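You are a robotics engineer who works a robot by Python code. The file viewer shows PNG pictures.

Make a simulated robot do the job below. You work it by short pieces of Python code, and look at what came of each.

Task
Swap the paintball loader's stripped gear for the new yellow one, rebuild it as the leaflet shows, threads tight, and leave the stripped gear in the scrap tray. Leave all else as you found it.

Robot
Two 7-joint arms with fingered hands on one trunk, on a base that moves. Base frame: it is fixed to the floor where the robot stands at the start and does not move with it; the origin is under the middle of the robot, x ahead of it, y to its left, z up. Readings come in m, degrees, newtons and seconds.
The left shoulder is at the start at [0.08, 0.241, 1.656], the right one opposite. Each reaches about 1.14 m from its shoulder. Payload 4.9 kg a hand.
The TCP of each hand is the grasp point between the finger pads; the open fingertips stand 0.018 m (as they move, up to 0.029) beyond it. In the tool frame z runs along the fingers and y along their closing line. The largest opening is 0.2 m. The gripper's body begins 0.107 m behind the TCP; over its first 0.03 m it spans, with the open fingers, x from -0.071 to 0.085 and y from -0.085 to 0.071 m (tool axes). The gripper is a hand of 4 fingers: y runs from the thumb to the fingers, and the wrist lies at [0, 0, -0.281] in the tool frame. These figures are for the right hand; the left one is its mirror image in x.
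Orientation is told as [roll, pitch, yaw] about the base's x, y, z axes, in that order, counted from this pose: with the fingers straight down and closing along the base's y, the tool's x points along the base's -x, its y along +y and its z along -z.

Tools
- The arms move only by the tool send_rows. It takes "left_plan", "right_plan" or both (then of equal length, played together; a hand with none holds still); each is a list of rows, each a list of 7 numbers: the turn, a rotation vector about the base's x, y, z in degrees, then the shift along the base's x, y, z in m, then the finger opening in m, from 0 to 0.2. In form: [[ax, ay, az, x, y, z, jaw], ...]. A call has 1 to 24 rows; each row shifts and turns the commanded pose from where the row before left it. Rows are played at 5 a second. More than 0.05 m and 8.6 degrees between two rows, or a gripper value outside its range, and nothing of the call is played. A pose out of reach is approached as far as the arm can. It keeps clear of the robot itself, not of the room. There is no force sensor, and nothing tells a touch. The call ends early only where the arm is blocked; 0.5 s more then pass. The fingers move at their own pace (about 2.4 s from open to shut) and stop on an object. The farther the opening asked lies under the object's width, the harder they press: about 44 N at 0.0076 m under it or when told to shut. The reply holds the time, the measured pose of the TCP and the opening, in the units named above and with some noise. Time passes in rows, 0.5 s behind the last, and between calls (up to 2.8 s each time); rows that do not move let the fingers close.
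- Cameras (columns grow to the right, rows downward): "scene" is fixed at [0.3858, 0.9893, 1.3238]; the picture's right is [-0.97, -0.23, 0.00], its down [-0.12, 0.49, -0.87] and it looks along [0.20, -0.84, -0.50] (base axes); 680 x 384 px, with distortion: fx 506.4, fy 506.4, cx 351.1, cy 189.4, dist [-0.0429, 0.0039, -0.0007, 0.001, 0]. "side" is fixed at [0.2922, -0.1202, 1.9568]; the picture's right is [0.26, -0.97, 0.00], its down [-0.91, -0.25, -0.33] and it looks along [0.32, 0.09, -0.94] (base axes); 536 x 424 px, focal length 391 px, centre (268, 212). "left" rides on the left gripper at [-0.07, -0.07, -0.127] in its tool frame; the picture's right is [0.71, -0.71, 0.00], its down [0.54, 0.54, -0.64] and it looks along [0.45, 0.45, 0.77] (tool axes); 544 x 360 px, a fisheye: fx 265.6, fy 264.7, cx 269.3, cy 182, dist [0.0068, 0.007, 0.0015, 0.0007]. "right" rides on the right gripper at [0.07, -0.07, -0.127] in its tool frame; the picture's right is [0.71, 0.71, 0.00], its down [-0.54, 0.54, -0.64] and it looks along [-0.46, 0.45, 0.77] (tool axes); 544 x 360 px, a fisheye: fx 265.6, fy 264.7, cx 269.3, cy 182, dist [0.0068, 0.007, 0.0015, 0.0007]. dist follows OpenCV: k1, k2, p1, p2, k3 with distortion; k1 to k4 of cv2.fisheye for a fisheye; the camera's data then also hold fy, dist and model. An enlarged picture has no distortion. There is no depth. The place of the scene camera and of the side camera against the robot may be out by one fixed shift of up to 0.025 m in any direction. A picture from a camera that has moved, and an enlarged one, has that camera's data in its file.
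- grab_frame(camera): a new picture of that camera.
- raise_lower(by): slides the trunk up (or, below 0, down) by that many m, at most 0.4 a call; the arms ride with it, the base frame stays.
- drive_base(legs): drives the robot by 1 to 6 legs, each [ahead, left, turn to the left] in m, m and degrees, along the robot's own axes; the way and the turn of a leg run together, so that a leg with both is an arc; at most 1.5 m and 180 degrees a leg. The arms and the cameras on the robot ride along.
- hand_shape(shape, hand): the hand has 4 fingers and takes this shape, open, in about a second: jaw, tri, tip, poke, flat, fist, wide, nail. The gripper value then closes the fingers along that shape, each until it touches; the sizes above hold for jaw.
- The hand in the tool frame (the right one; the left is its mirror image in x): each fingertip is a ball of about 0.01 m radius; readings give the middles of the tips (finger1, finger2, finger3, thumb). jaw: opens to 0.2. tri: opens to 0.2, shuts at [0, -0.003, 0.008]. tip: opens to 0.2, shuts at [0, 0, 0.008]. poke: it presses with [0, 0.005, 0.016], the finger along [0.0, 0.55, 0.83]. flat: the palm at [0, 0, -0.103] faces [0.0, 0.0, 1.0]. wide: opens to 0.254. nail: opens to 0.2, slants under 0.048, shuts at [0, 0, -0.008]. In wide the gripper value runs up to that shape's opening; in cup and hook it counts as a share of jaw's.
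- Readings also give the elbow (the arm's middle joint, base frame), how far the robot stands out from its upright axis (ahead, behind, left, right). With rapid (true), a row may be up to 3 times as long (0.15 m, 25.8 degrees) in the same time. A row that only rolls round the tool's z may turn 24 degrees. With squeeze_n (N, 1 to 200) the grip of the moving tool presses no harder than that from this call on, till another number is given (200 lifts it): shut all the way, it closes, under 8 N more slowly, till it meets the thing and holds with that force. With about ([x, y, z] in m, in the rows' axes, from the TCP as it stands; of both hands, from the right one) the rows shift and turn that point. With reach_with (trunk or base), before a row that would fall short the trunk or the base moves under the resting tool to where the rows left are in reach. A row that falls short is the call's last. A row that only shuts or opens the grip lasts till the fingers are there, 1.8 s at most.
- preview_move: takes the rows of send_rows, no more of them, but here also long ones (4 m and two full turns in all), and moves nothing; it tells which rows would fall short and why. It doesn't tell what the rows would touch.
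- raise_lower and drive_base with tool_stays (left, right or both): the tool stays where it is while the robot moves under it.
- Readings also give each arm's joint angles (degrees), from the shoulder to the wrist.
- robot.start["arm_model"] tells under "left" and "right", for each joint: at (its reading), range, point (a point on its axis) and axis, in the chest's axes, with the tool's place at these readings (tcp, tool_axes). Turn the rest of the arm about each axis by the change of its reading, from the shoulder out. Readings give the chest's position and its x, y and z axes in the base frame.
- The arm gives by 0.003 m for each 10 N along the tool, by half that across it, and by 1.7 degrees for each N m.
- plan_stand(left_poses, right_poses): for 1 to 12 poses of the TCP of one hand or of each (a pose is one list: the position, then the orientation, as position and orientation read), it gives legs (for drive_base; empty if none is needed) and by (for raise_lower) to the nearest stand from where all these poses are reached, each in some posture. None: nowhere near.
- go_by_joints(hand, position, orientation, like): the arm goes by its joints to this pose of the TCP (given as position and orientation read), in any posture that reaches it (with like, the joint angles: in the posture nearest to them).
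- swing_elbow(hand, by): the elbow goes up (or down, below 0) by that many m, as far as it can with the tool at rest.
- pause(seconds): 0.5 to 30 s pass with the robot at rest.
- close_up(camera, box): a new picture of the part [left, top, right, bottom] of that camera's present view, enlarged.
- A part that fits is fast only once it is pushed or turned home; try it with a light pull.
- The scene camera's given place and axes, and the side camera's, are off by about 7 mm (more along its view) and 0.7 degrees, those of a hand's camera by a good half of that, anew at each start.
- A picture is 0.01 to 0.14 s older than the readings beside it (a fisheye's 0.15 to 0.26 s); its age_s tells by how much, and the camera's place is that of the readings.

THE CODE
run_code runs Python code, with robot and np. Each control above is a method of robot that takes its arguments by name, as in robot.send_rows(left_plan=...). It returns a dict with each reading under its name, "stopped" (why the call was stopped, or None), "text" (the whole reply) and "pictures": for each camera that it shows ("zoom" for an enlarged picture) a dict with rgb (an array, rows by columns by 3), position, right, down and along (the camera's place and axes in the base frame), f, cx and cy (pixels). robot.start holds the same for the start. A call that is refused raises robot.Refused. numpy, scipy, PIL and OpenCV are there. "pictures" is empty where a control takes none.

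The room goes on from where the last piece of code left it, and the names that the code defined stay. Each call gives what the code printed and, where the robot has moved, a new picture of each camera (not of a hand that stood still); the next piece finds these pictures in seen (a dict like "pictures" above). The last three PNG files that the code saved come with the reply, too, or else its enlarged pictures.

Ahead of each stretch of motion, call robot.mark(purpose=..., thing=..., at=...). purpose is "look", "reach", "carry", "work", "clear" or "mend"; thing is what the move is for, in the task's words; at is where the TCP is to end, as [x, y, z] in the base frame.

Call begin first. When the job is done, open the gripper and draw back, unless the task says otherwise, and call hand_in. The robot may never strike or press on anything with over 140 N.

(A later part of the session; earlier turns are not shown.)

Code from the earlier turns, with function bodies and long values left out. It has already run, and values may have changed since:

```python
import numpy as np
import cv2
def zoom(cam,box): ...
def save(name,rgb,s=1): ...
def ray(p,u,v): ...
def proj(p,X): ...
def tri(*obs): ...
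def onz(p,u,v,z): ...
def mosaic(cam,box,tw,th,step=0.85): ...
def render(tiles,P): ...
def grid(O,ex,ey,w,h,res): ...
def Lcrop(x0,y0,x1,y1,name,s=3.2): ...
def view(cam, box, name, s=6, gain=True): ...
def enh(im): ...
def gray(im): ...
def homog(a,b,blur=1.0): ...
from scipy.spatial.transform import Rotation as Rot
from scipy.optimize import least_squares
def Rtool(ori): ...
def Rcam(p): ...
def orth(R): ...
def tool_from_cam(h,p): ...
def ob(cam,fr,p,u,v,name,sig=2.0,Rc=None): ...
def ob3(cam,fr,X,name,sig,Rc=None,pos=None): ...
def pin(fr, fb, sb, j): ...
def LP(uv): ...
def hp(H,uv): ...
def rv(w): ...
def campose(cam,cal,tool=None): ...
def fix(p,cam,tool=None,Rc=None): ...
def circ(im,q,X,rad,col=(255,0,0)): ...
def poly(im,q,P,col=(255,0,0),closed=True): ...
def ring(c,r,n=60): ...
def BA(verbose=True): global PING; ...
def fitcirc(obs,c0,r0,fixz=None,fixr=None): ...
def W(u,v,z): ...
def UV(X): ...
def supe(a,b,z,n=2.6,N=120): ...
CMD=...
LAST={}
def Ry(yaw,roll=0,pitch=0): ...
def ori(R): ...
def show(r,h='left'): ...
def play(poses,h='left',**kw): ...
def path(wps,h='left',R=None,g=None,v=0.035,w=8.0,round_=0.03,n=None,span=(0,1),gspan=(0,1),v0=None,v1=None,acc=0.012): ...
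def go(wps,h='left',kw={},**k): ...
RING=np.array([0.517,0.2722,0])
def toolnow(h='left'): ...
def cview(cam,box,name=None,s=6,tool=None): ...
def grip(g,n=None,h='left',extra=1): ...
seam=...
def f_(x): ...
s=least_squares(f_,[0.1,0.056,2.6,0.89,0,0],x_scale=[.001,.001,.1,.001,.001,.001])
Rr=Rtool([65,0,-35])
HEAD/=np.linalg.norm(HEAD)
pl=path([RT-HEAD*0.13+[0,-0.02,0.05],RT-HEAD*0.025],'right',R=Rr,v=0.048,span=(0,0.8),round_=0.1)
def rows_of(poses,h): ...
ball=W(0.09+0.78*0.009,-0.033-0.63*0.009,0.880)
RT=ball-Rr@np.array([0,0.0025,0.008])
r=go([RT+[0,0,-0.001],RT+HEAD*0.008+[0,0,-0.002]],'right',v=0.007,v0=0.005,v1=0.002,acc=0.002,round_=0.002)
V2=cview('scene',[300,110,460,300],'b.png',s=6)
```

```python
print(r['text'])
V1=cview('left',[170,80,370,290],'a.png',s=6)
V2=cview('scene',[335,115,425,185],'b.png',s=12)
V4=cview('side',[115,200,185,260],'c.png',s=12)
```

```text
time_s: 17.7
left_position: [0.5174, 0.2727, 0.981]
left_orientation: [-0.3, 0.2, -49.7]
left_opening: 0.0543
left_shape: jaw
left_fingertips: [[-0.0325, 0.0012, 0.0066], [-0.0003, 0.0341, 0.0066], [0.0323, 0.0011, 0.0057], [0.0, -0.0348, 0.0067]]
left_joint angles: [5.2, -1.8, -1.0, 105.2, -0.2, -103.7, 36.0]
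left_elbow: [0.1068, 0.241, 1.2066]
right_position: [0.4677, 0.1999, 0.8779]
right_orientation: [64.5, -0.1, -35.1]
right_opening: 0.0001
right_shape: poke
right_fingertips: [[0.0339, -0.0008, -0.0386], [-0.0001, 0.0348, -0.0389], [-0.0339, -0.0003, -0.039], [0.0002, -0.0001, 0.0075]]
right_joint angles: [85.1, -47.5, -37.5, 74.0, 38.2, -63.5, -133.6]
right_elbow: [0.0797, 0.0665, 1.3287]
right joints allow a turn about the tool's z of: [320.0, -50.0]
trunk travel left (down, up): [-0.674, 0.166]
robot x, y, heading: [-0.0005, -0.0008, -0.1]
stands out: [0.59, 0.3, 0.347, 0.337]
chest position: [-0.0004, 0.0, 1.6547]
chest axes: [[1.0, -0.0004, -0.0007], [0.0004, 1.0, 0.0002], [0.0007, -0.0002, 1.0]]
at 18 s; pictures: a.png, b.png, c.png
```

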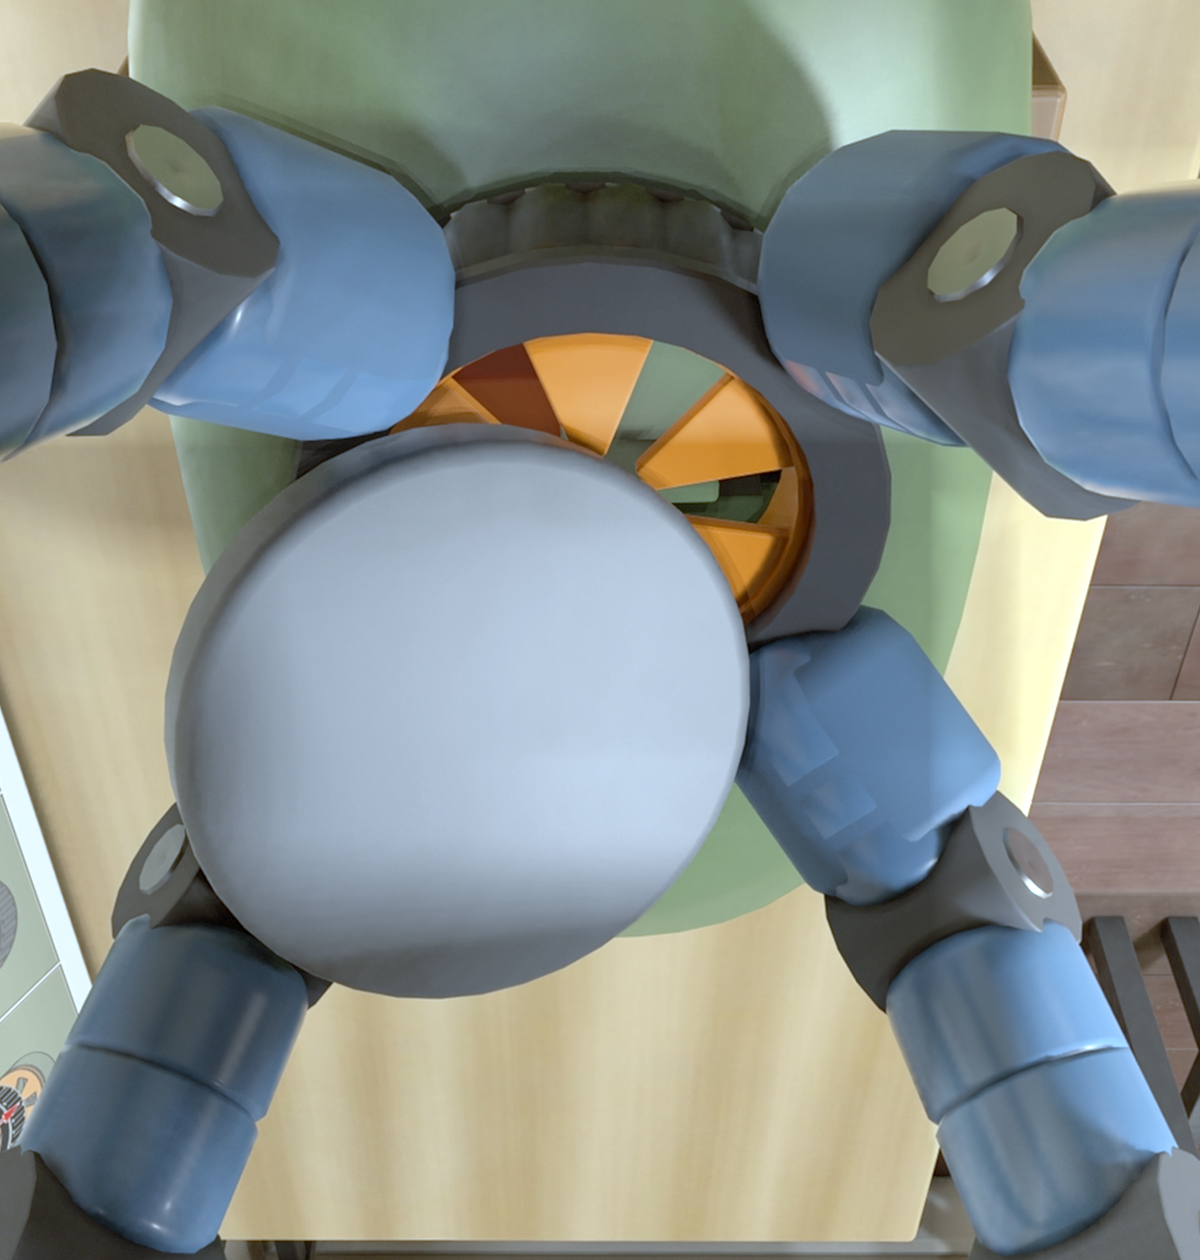

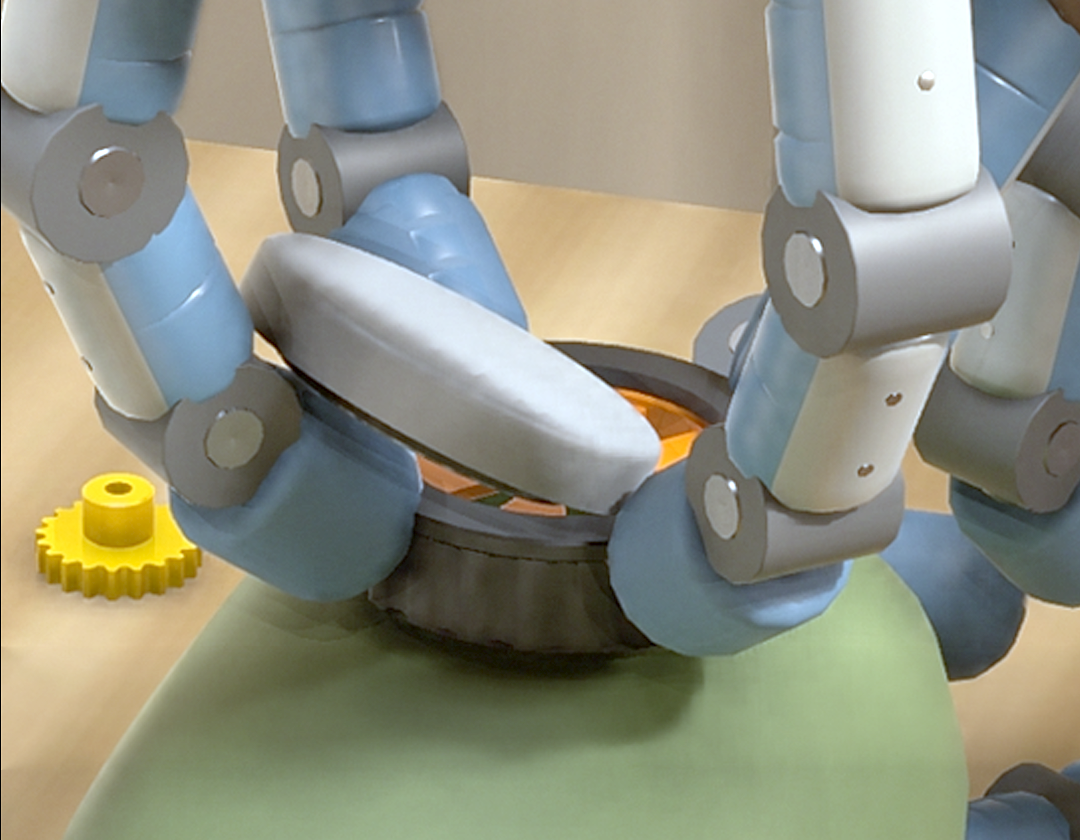

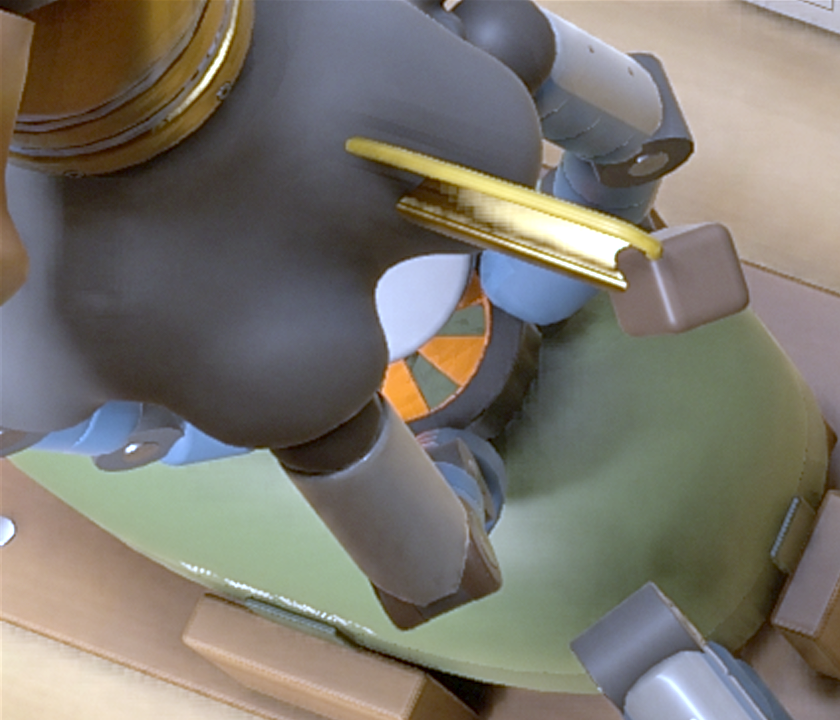

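```python
def meas(h='left'): return np.array(LAST[h+'_position']),Rtool(LAST[h+'_orientation'])
V1=fix(V1['raw'],'left',meas(),V1['Rc'])
def discpts(c,n,r,h0,h1,N=90):
    n=n/np.linalg.norm(n); a=np.cross(n,[1,0,0.01]); a/=np.linalg.norm(a); b=np.cross(n,a); t=np.linspace(0,2*np.pi,N)
    R_=np.cos(t)[:,None]*a+np.sin(t)[:,None]*b
    return c+r*R_+h0*n, c+r*R_+h1*n
def hull_dist(q,P,pts):
    uv=proj(q,P).astype(np.float32); H=cv2.convexHull(uv)
    return [cv2.pointPolygonTest(H,(float(u),float(v)),True)/q['f']*np.linalg.norm(P.mean(0)-q['position']) for u,v in pts]
sil1=[(166,720),(203,582),(295,480),(400,432),(470,423),(560,437),(650,485),(720,570),(749,680),(720,810),(640,915),(540,975),(430,997),(330,983),(230,910),(180,810)]
sil2=[(241,290),(266,240),(300,233),(380,257),(480,305),(560,355),(620,400),(660,445),(630,500),(600,514),(520,497),(430,450),(330,385),(262,335)]
def lidP(x):
    n=np.array([x[3],x[4],1.]); A,B=discpts(x[:3],n,0.029,-0.0045,0.003); C,_=discpts(x[:3],n,0.0275,0.0045,0); return np.vstack([A,B,C])
s=least_squares(lambda x:np.array(hull_dist(V1,lidP(x),sil1)+hull_dist(V2,lidP(x),sil2)),[0.53,0.29,0.992,-0.3,-0.3],x_scale=[.001]*3+[.02]*2,diff_step=None,jac=lambda x:np.array([(np.array(hull_dist(V1,lidP(x+e),sil1)+hull_dist(V2,lidP(x+e),sil2))-np.array(hull_dist(V1,lidP(x-e),sil1)+hull_dist(V2,lidP(x-e),sil2)))/(2*e.max()) for e in np.diag([1e-4]*3+[3e-3]*2)]).T)
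x=s.x; print(x,np.abs(s.fun).max()); n=np.array([x[3],x[4],1]); n/=np.linalg.norm(n); print('tilt',np.degrees(np.arccos(n[2])),'downhill dir',np.degrees(np.arctan2(n[1],n[0])))
rg,e=fitcirc([(V1,[(470,352),(525,340),(600,333),(660,340),(735,373),(790,425),(814,500),(800,570),(760,620)]),(V2,[(615,388),(670,398),(705,418),(440,487),(500,507),(560,516)])],[0.517,0.272,0.975],0.023); print('ring inner',rg,e)
print('ring outer',fitcirc([(V1,[(480,272),(600,260),(740,288),(885,440),(890,520),(865,595)]),(V2,[(550,341),(620,348),(690,368),(430,522),(500,538),(590,543)])],[0.517,0.272,0.975],0.03))
t,R=meas(); A,B=discpts(x[:3],n,0.029,-0.0045,0.0045)
print('lid centre tool',R.T@(x[:3]-t),'normal tool',R.T@n,'lowest',A[A[:,2].argmin()],R.T@(A[A[:,2].argmin()]-t),'ring tool',R.T@(rg[:3]-t))
for tp in LAST['left_fingertips']:
    P=t+R@np.array(tp); d=P-x[:3]; print(P,'above lid mid-plane',(d@n).round(4),'radial',np.linalg.norm(d-(d@n)*n).round(4))
im=enh(V2['rgb']); poly(im,V2,A); poly(im,V2,B,(0,255,0))
for tp in LAST['left_fingertips']: circ(im,V2,t+R@np.array(tp),0.01,(0,0,255))
save('a.png',im)
```

```text
[ 0.5304  0.2854  0.9893 -0.4707 -0.3364] 0.0018667489375015325
tilt 30.05051521608106 downhill dir -144.4506300334497
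ring inner [0.5174 0.273  0.9741 0.0212] 0.00047
ring outer (array([0.5181, 0.2735, 0.9749, 0.0296]), 0.00017)
lid centre tool [ 0.0013  0.0181 -0.0084] normal tool [ 0.0445 -0.5036 -0.8628] lowest [0.5118 0.2721 0.9709] [ 0.0031 -0.0046  0.0102] ring tool [0.0002 0.0002 0.0069]
[0.5393 0.2487 0.9743] above lid mid-plane -0.0059 radial 0.0402
[0.5436 0.2945 0.9742] above lid mid-plane -0.0211 radial 0.0063
[0.4973 0.298  0.9754] above lid mid-plane -0.0022 radial 0.0379
[0.4908 0.2502 0.9745] above lid mid-plane 0.0136 radial 0.0533
at 18 s; pictures: a.png
```

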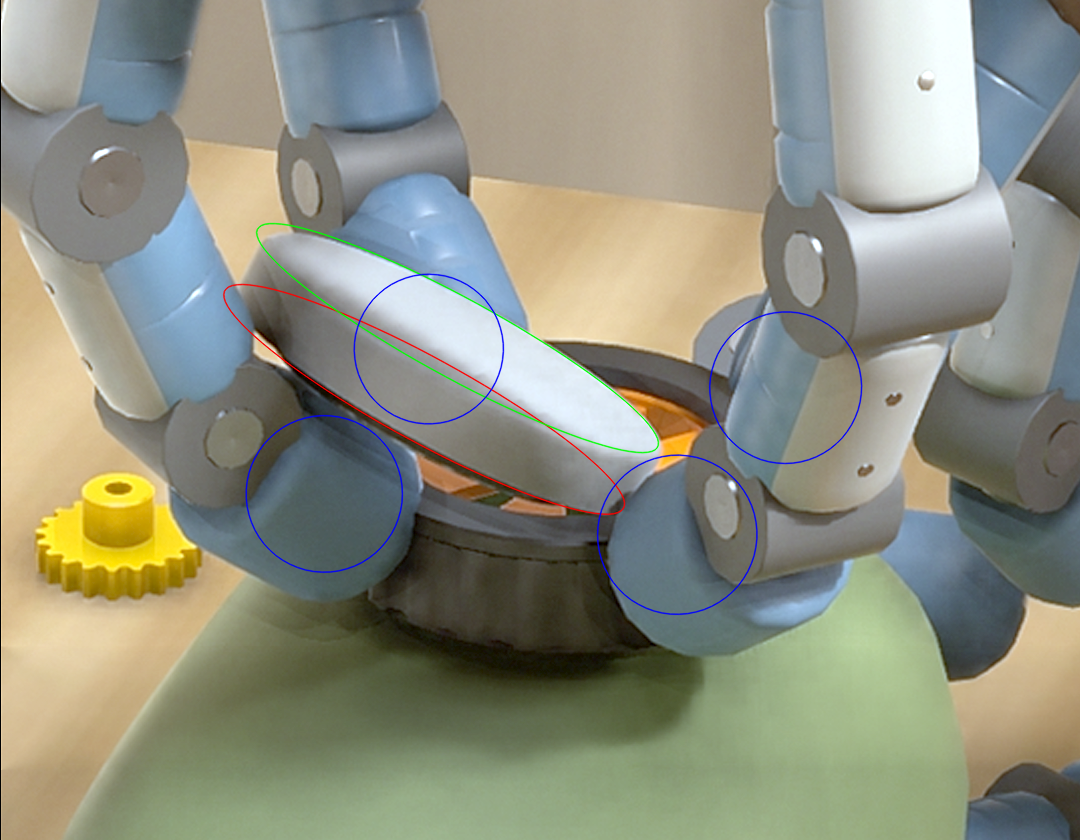

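```python
def play2(pl,pr,**kw):
    n=max(len(pl),len(pr)); pl=pl+[pl[-1]]*(n-len(pl)); pr=pr+[pr[-1]]*(n-len(pr))
    rl,rr=rows_of(pl,'left'),rows_of(pr,'right')
    for i in range(0,n,24):
        r=robot.send_rows(left_plan=rl[i:i+24],right_plan=rr[i:i+24],**kw); k=min(i+24,n)-1
        for h,ps in(('left',pl),('right',pr)): CMD[h].update(p=np.array(ps[k][0],float),R=ps[k][1],g=ps[k][2])
        LAST.update(r)
        if r['stopped']: print('STOPPED',r['stopped'],r['text']); break
    show(r,'left'); show(r,'right'); return r
RL=CMD['left']['R']; TY=RL[:,1].copy(); TX=RL[:,0].copy(); print(TY)
robot.mark(purpose='mend',thing='lid: shift it back over the collar',at=[0.503,0.26,0.993])
pl=[(RING+[0,0,z]-TY*d,RL,0.052) for z,d in[(0.981,0),(0.984,0),(0.987,0.001),(0.990,0.002),(0.992,0.003),(0.993,0.005)]]
p0=CMD['right']['p']
pr=[(p0-HEAD*d,CMD['right']['R'],0.0) for d in[0,0,0.004,0.012,0.026,0.04]]
r=play2(pl,pr); print(r['left_fingertips'])
V1=cview('left',[170,80,370,290],'a.png',s=5,tool=meas())
V2=cview('scene',[335,110,435,185],'b.png',s=10)
```

```text
[ 0.7646  0.6445 -0.    ]
t 20.0 stop None pos [0.5129, 0.2711, 0.9922] ori [0.0, 0.1, -49.9] open 0.0507 | cmd [0.5132 0.269  0.993 ] [  0.    0.  -49.9] d(mm) [-0.3  2.1 -0.8]
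t 20.0 stop None pos [0.4488, 0.1737, 0.8802] ori [64.8, 0.0, -35.1] open 0.0001 | cmd [0.449  0.1712 0.8791] [ 65.   0. -35.] d(mm) [-0.2  2.5  1.1]
[[-0.0356, -0.0002, 0.0084], [-0.0002, 0.0365, 0.0099], [0.0363, -0.0005, 0.0093], [-0.0004, -0.0353, 0.0079]]
at 20 s; pictures: scene, right, left, side, a.png, b.png
```

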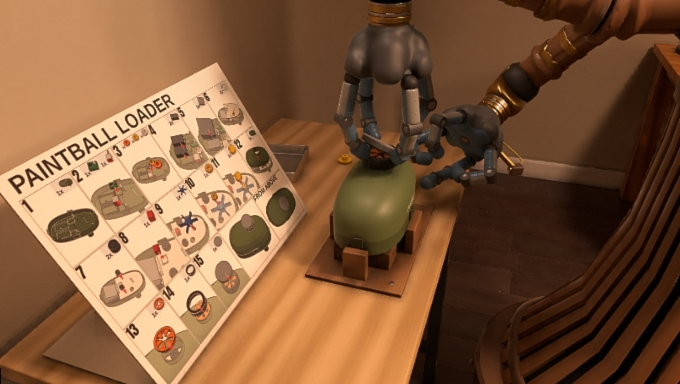

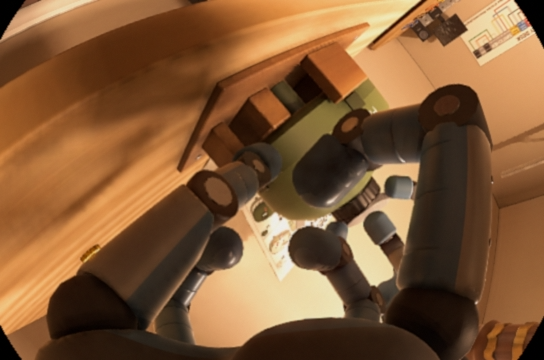

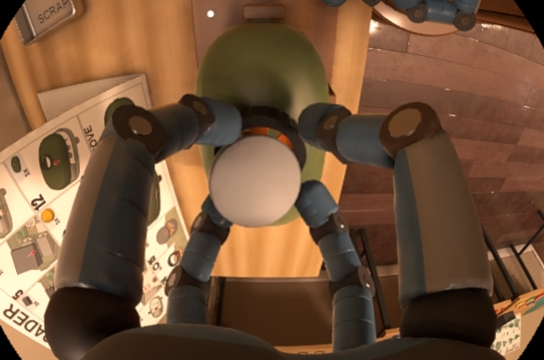

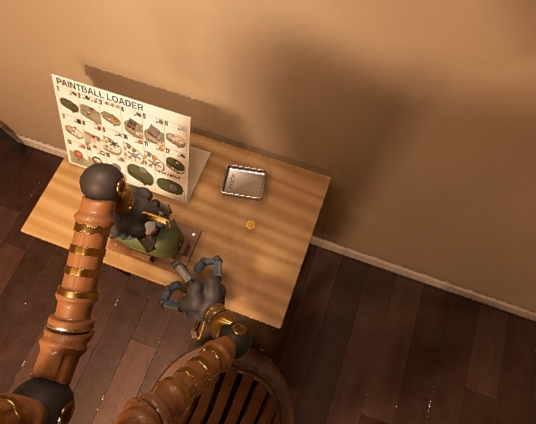

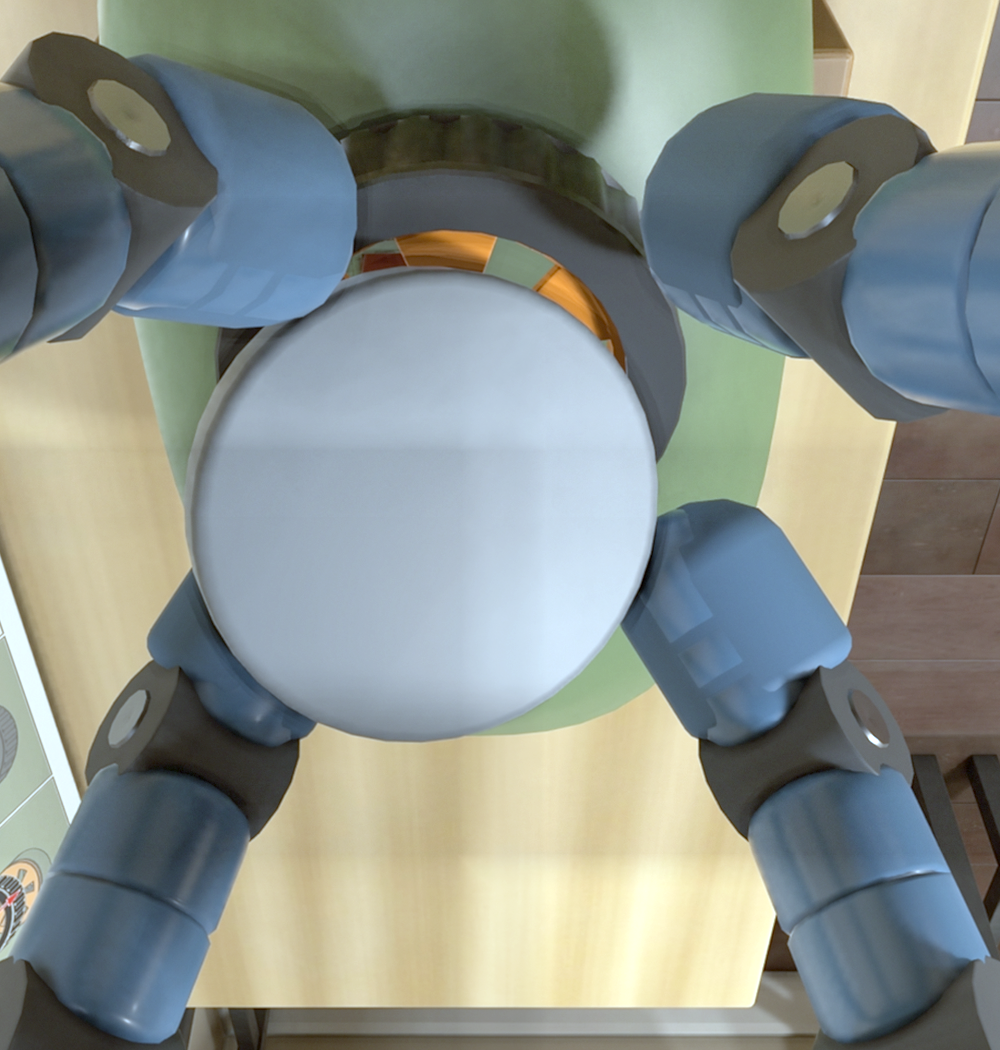

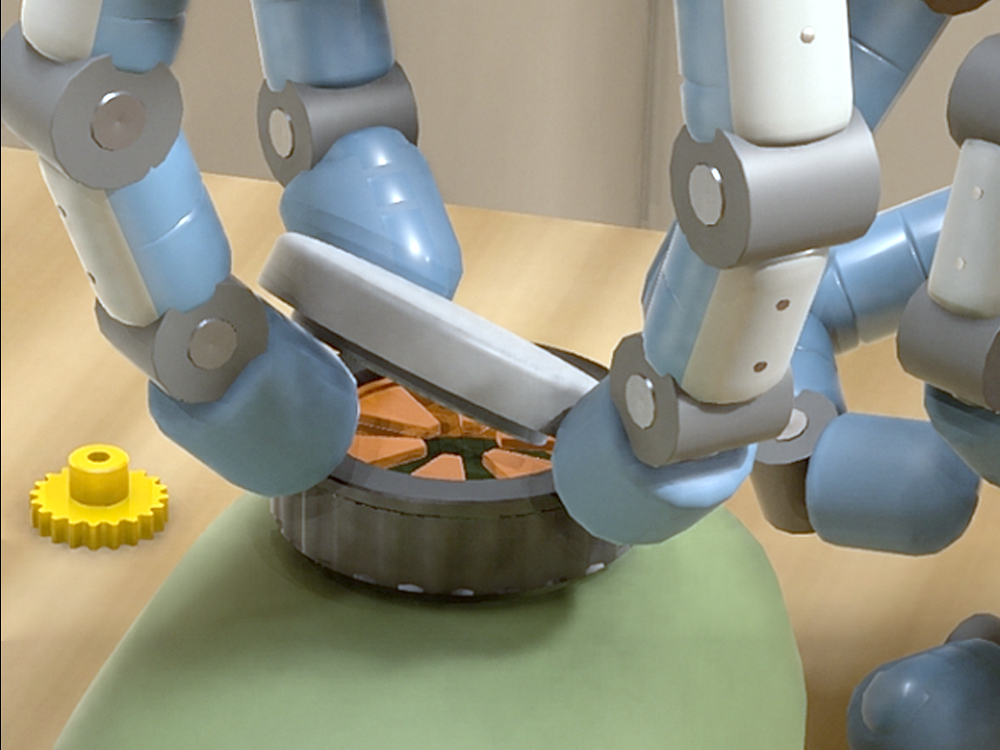

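```python
def fitsil(model,obs,x0,steps):
    def f(x):
        P=model(x); return np.array(sum([hull_dist(q,P,pts) for q,pts in obs],[]))
    s=least_squares(f,x0,x_scale=np.array(steps)*10,jac=lambda x:np.array([(f(x+e)-f(x-e))/(2*e.max()) for e in np.diag(steps)]).T,loss='soft_l1',f_scale=0.0005)
    return s.x,round(float(np.abs(s.fun).max()),5),round(float(np.sqrt((s.fun**2).mean())),5)
sil1=[(186,500),(215,400),(280,320),(380,273),(440,267),(520,283),(600,337),(645,420),(657,500),(640,590),(590,665),(510,722),(410,741),(320,722),(240,660),(200,590)]
sil2=[(260,280),(285,234),(340,245),(420,283),(500,323),(597,380),(300,312),(400,363),(480,405),(550,434)]
x,e1,e2=fitsil(lidP,[(V1,sil1),(V2,sil2)],[0.52,0.28,0.992,-0.4,-0.3],[1e-4]*3+[3e-3]*2); print(x,e1,e2)
n=np.array([x[3],x[4],1]); n/=np.linalg.norm(n); print('tilt',np.degrees(np.arccos(n[2])),'downhill dir',np.degrees(np.arctan2(n[1],n[0])))
t,R=meas(); A,B=discpts(x[:3],n,0.029,-0.0045,0.0045); RC=np.array([0.5175,0.273,0.975])
f_=lambda P:np.array([(P-RC)@TX,(P-RC)@TY,P[2]])
print('centre',f_(x[:3]),'low',f_(A[A[:,2].argmin()]),'high',f_(A[A[:,2].argmax()]))
for tp in LAST['left_fingertips']:
    P=t+R@np.array(tp); d=P-x[:3]; print(f_(P),'above lid mid-plane',(d@n).round(4),'radial',np.linalg.norm(d-(d@n)*n).round(4))
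im=enh(V2['rgb']); poly(im,V2,A); poly(im,V2,B,(0,255,0)); poly(im,V2,discpts(x[:3],n,0.021,-0.0085,0)[0],(255,255,0)); poly(im,V2,ring(RC,0.0212),(255,0,255)); poly(im,V2,ring(RC,0.0297),(255,0,255))
save('a.png',im)
```

```text
[ 0.5214  0.2786  0.9908 -0.4372 -0.4622] 0.00087 0.00039
tilt 32.46631239962875 downhill dir -133.4094806217901
centre [0.0018 0.0066 0.9908] low [-0.0009 -0.0153  0.9714] high [0.004  0.0334 1.0025]
[-0.0341 -0.005   0.9837] above lid mid-plane 0.0024 radial 0.0383
[0.0013 0.0318 0.9823] above lid mid-plane -0.0205 radial 0.0169
[ 0.0378 -0.0052  0.983 ] above lid mid-plane -0.0025 radial 0.0386
[ 0.0011 -0.04    0.9843] above lid mid-plane 0.0195 radial 0.0429
at 20 s; pictures: a.png
```

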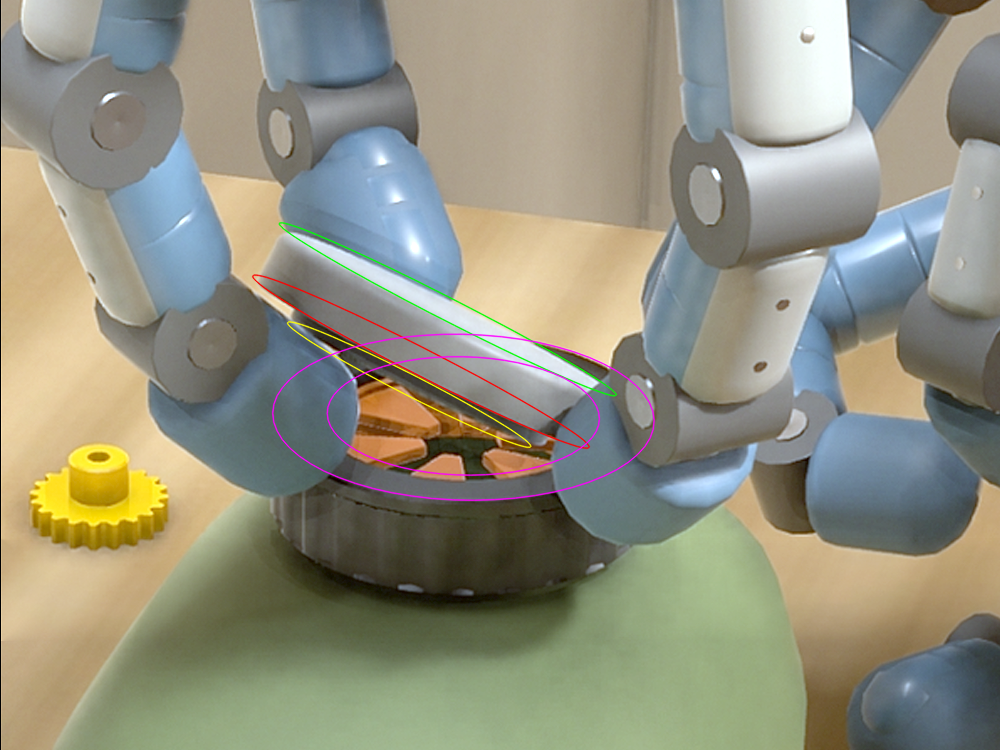

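```python
robot.mark(purpose='mend',thing='lid: let it lie down on the collar',at=[0.517,0.271,1.003])
p0=CMD['left']['p'].copy()
pl=[(p0+TY*d+[0,0,dz],RL,g) for d,dz,g in[(0,0.003,0.052),(0,0.006,0.056),(0.001,0.008,0.060),(0.002,0.010,0.064),(0.003,0.011,0.068),(0.004,0.011,0.072),(0.004,0.010,0.076),(0.004,0.009,0.080),(0.004,0.008,0.084)]]
r=play(pl); print(r['left_fingertips'])
V1=cview('left',[170,60,370,270],'a.png',s=5,tool=meas())
V2=cview('scene',[335,110,435,185],'b.png',s=10)
```

```text
t 22.4 stop None pos [0.5158, 0.2729, 1.001] ori [-0.1, 0.1, -49.9] open 0.0831 | cmd [0.5162 0.2716 1.001 ] [  0.    0.  -49.9] d(mm) [-0.4  1.3  0. ]
[[-0.0521, 0.0003, 0.0078], [0.0, 0.0514, 0.0067], [0.051, 0.0003, 0.0081], [-0.0004, -0.0511, 0.0081]]
at 22 s; pictures: scene, left, side, a.png, b.png
```

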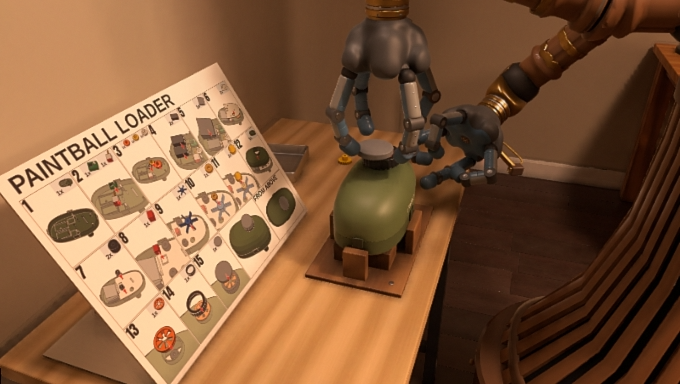

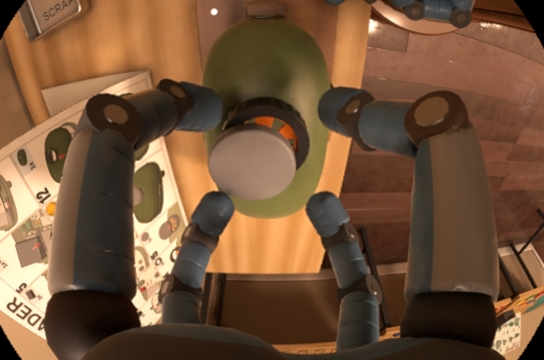

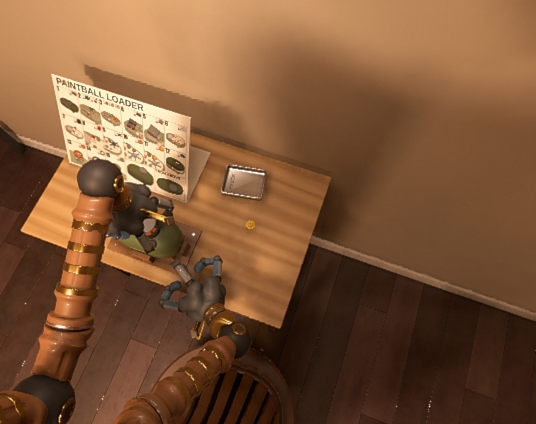

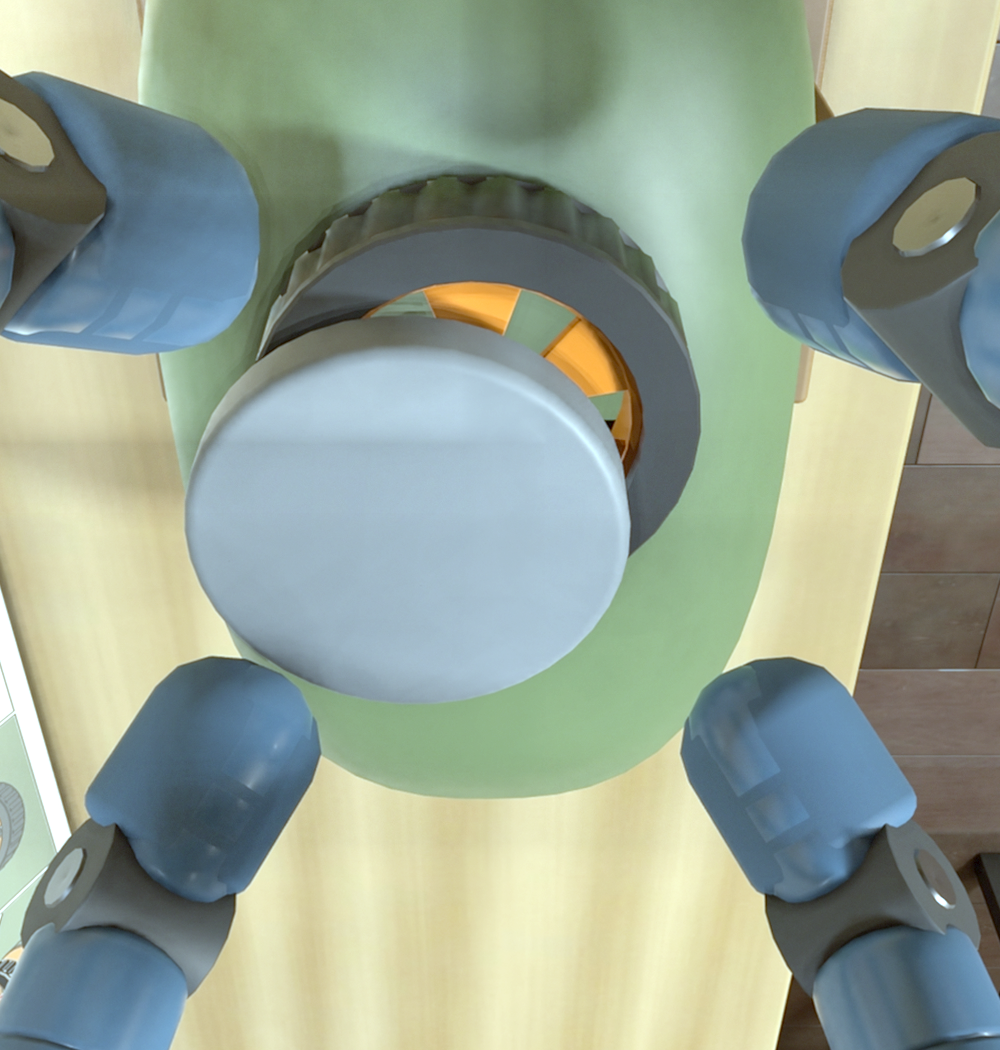

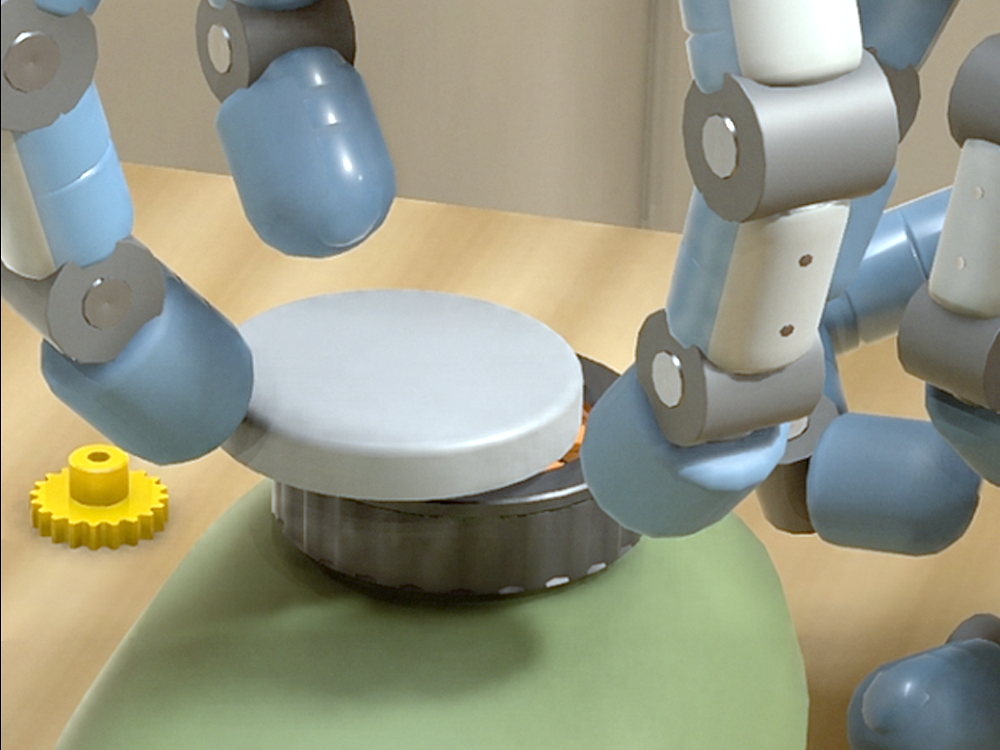

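```python
sil1=[(185,515),(205,440),(260,362),(340,325),(420,316),(510,337),(580,395),(620,460),(630,530),(605,605),(530,673),(420,702),(320,690),(230,625)]
sil2=[(300,300),(400,290),(500,305),(560,335),(583,390),(582,430),(540,475),(470,495),(390,501),(300,490),(245,465)]
x,e1,e2=fitsil(lidP,[(V1,sil1),(V2,sil2)],[0.527,0.281,0.984,0,0],[1e-4]*3+[3e-3]*2); print(x,e1,e2,f_(x[:3]))
BIAS=np.array([-0.0004,0.0014,0.0])
LIDG=np.array([x[0],x[1],0.9932])-BIAS
robot.mark(purpose='reach',thing='lid',at=[float(a) for a in LIDG])
r=go([LIDG+[0,0,0.007],LIDG],g=0.078,v=0.006,v0=0.004,v1=0.003,round_=0.005)
V2=cview('scene',[335,110,435,185],'a.png',s=8)
r=grip(0.0,7)
V1=cview('left',[170,60,370,270],'b.png',s=4,tool=meas())
V2=cview('scene',[335,110,435,185],'c.png',s=8)
```

```text
[ 0.5278  0.2808  0.9817 -0.0121  0.0087] 0.00117 0.00058 [-0.0007  0.0129  0.9817]
t 23.7 stop None pos [0.5267, 0.2804, 0.9939] ori [0.0, 0.1, -49.9] open 0.0766 | cmd [0.5282 0.2794 0.9932] [  0.    0.  -49.9] d(mm) [-1.5  1.   0.7]
t 25.3 stop None pos [0.5276, 0.2804, 0.9931] ori [-0.2, 0.1, -49.9] open 0.0531 | cmd [0.5282 0.2794 0.9932] [  0.    0.  -49.9] d(mm) [-0.6  1.  -0.1]
[[-0.0372, 0.0004, 0.0076], [0.0002, 0.0354, 0.0078], [0.0357, 0.0005, 0.008], [0.0005, -0.0368, 0.0078]]
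at 25 s; pictures: scene, left, side, a.png, b.png, c.png
```

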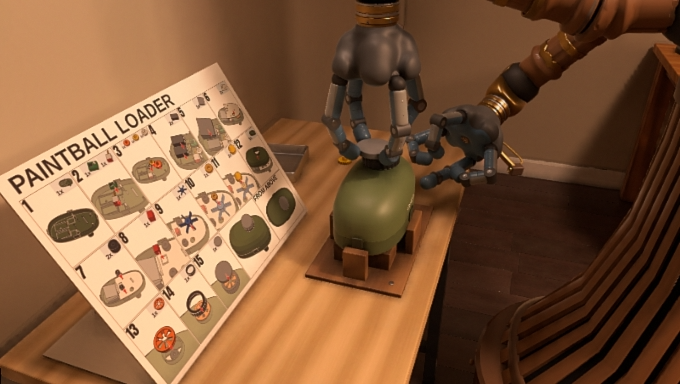

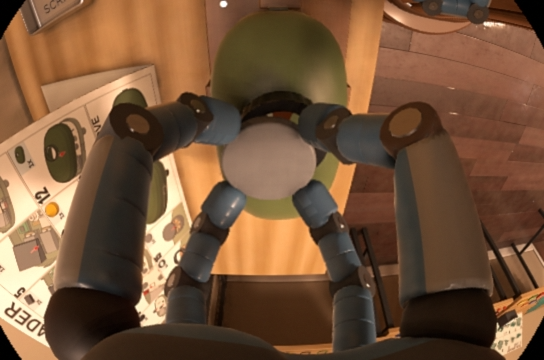

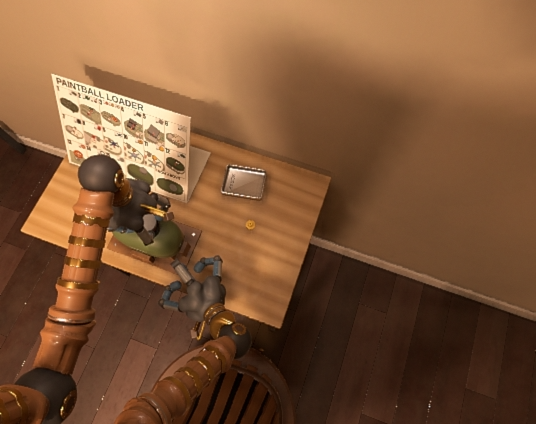

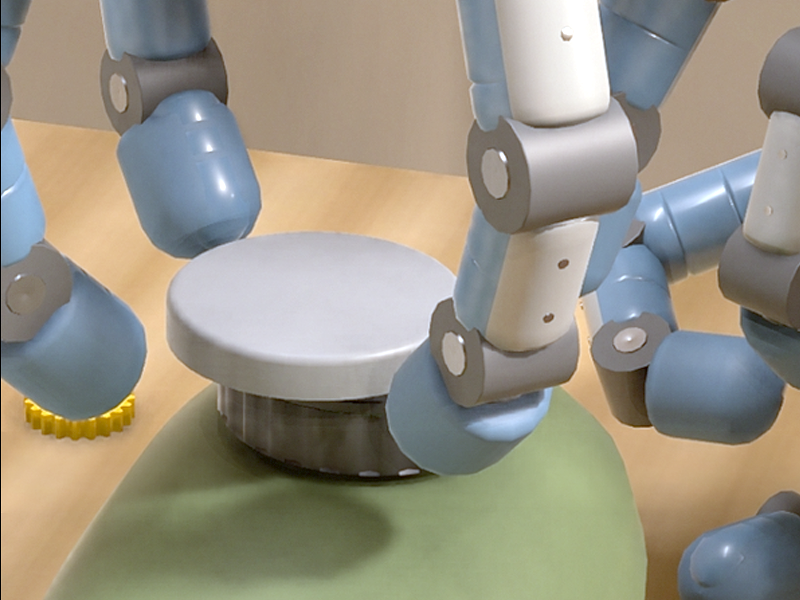

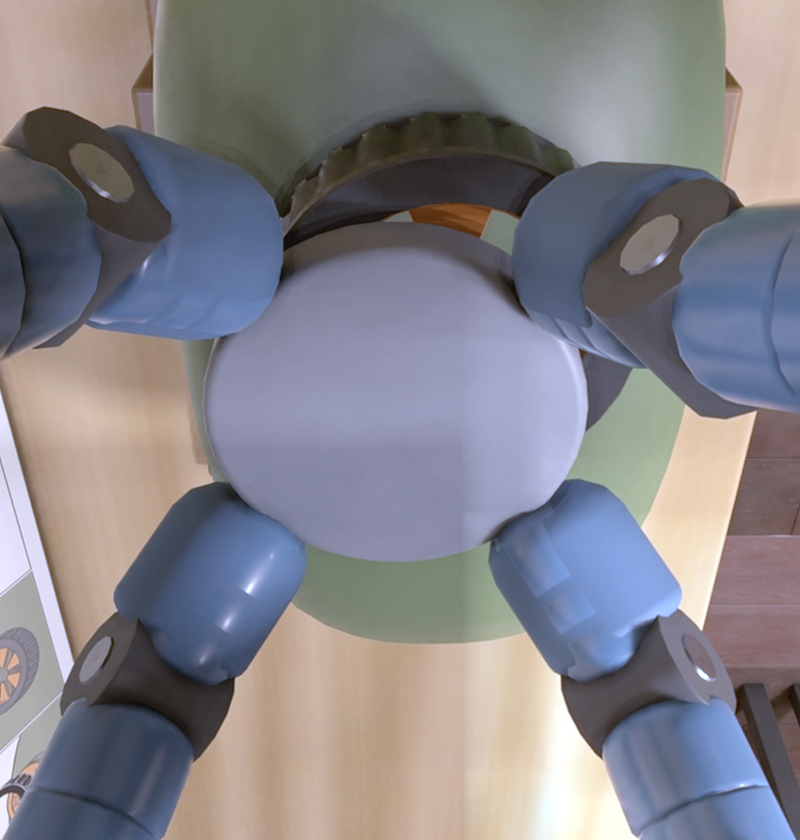

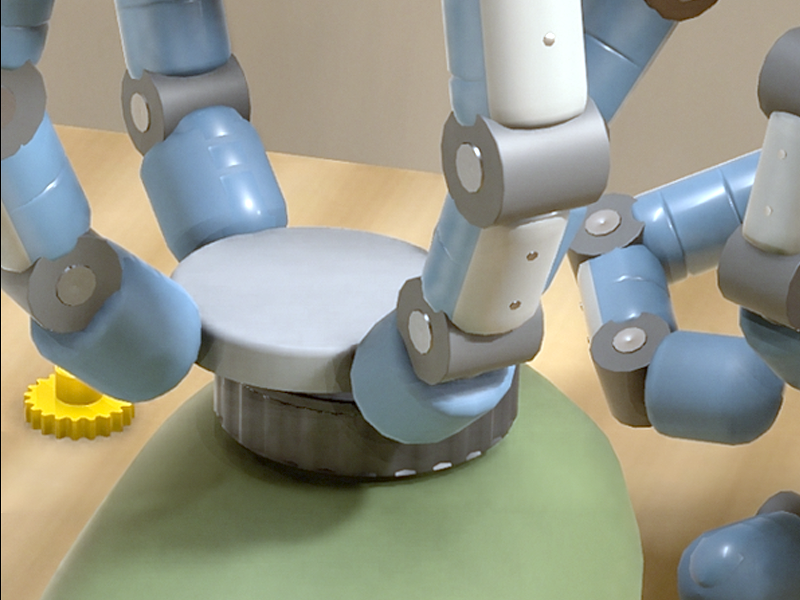

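```python
robot.mark(purpose='carry',thing='lid, to the table',at=[0.48,0.50,0.84])
Vb=V1
r=go([LIDG+[-0.004,-0.003,0.010]],v=0.005,v0=0.003,v1=0.003); print(r['left_fingertips'])
V1=cview('left',[170,60,370,270],'a.png',s=4,tool=meas())
V2=cview('scene',[335,110,435,185],'b.png',s=10)
```

```text
t 26.4 stop None pos [0.5244, 0.2774, 1.0034] ori [-0.1, 0.1, -49.9] open 0.0529 | cmd [0.5242 0.2764 1.0032] [  0.    0.  -49.9] d(mm) [0.2 1.  0.2]
[[-0.0372, 0.0004, 0.0076], [0.0002, 0.0354, 0.0078], [0.0357, 0.0005, 0.008], [0.0005, -0.0368, 0.0078]]
at 26 s; pictures: scene, left, side, a.png, b.png
```

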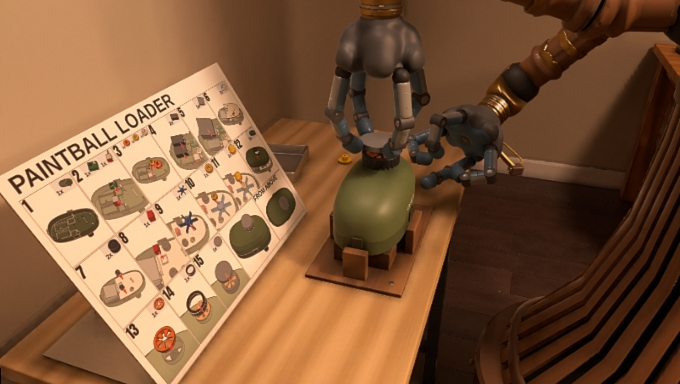

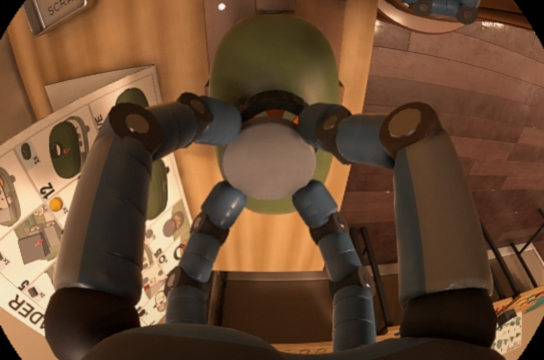

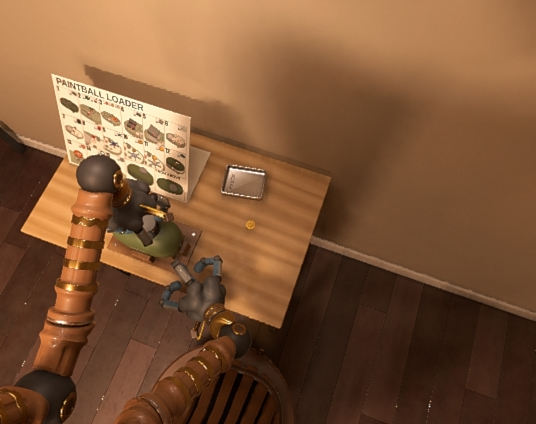

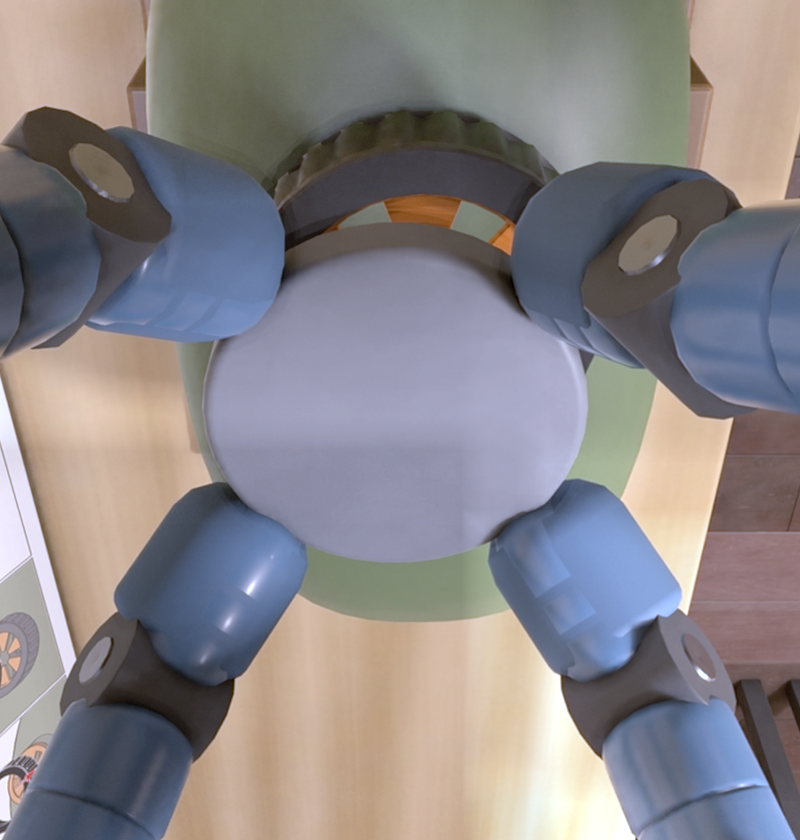

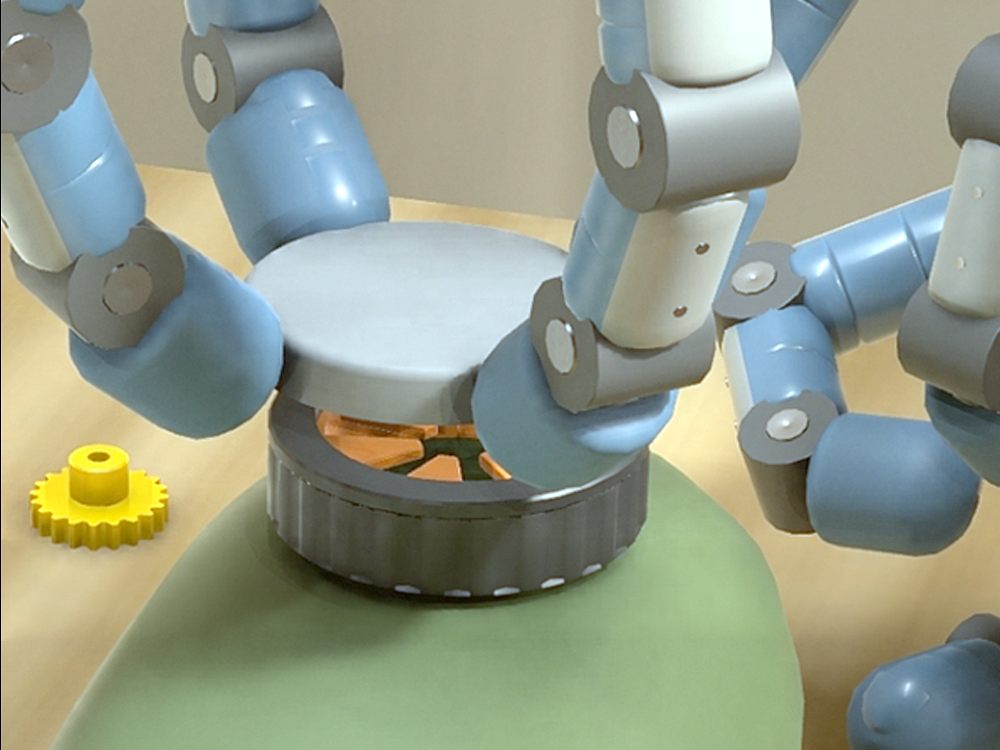

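```python
LIDP=np.array([0.477,0.53,0.8392])
robot.mark(purpose='carry',thing='lid, to the table',at=[float(a) for a in LIDP])
r=go([[0.515,0.33,1.012],[0.485,0.50,0.985],LIDP+[0,0,0.06],LIDP],v=0.035,round_=0.06,v1=0.003,acc=0.008)
V2=cview('scene',[340,290,470,384],'a.png',s=8)
V1=cview('left',[170,60,370,270],'b.png',s=4,tool=meas())
```

```text
t 29.6 stop None pos [0.4763, 0.5321, 0.8395] ori [-0.2, 0.1, -49.9] open 0.0536 | cmd [0.477  0.53   0.8392] [  0.    0.  -49.9] d(mm) [-0.7  2.1  0.3]
at 30 s; pictures: scene, left, side, a.png, b.png
```

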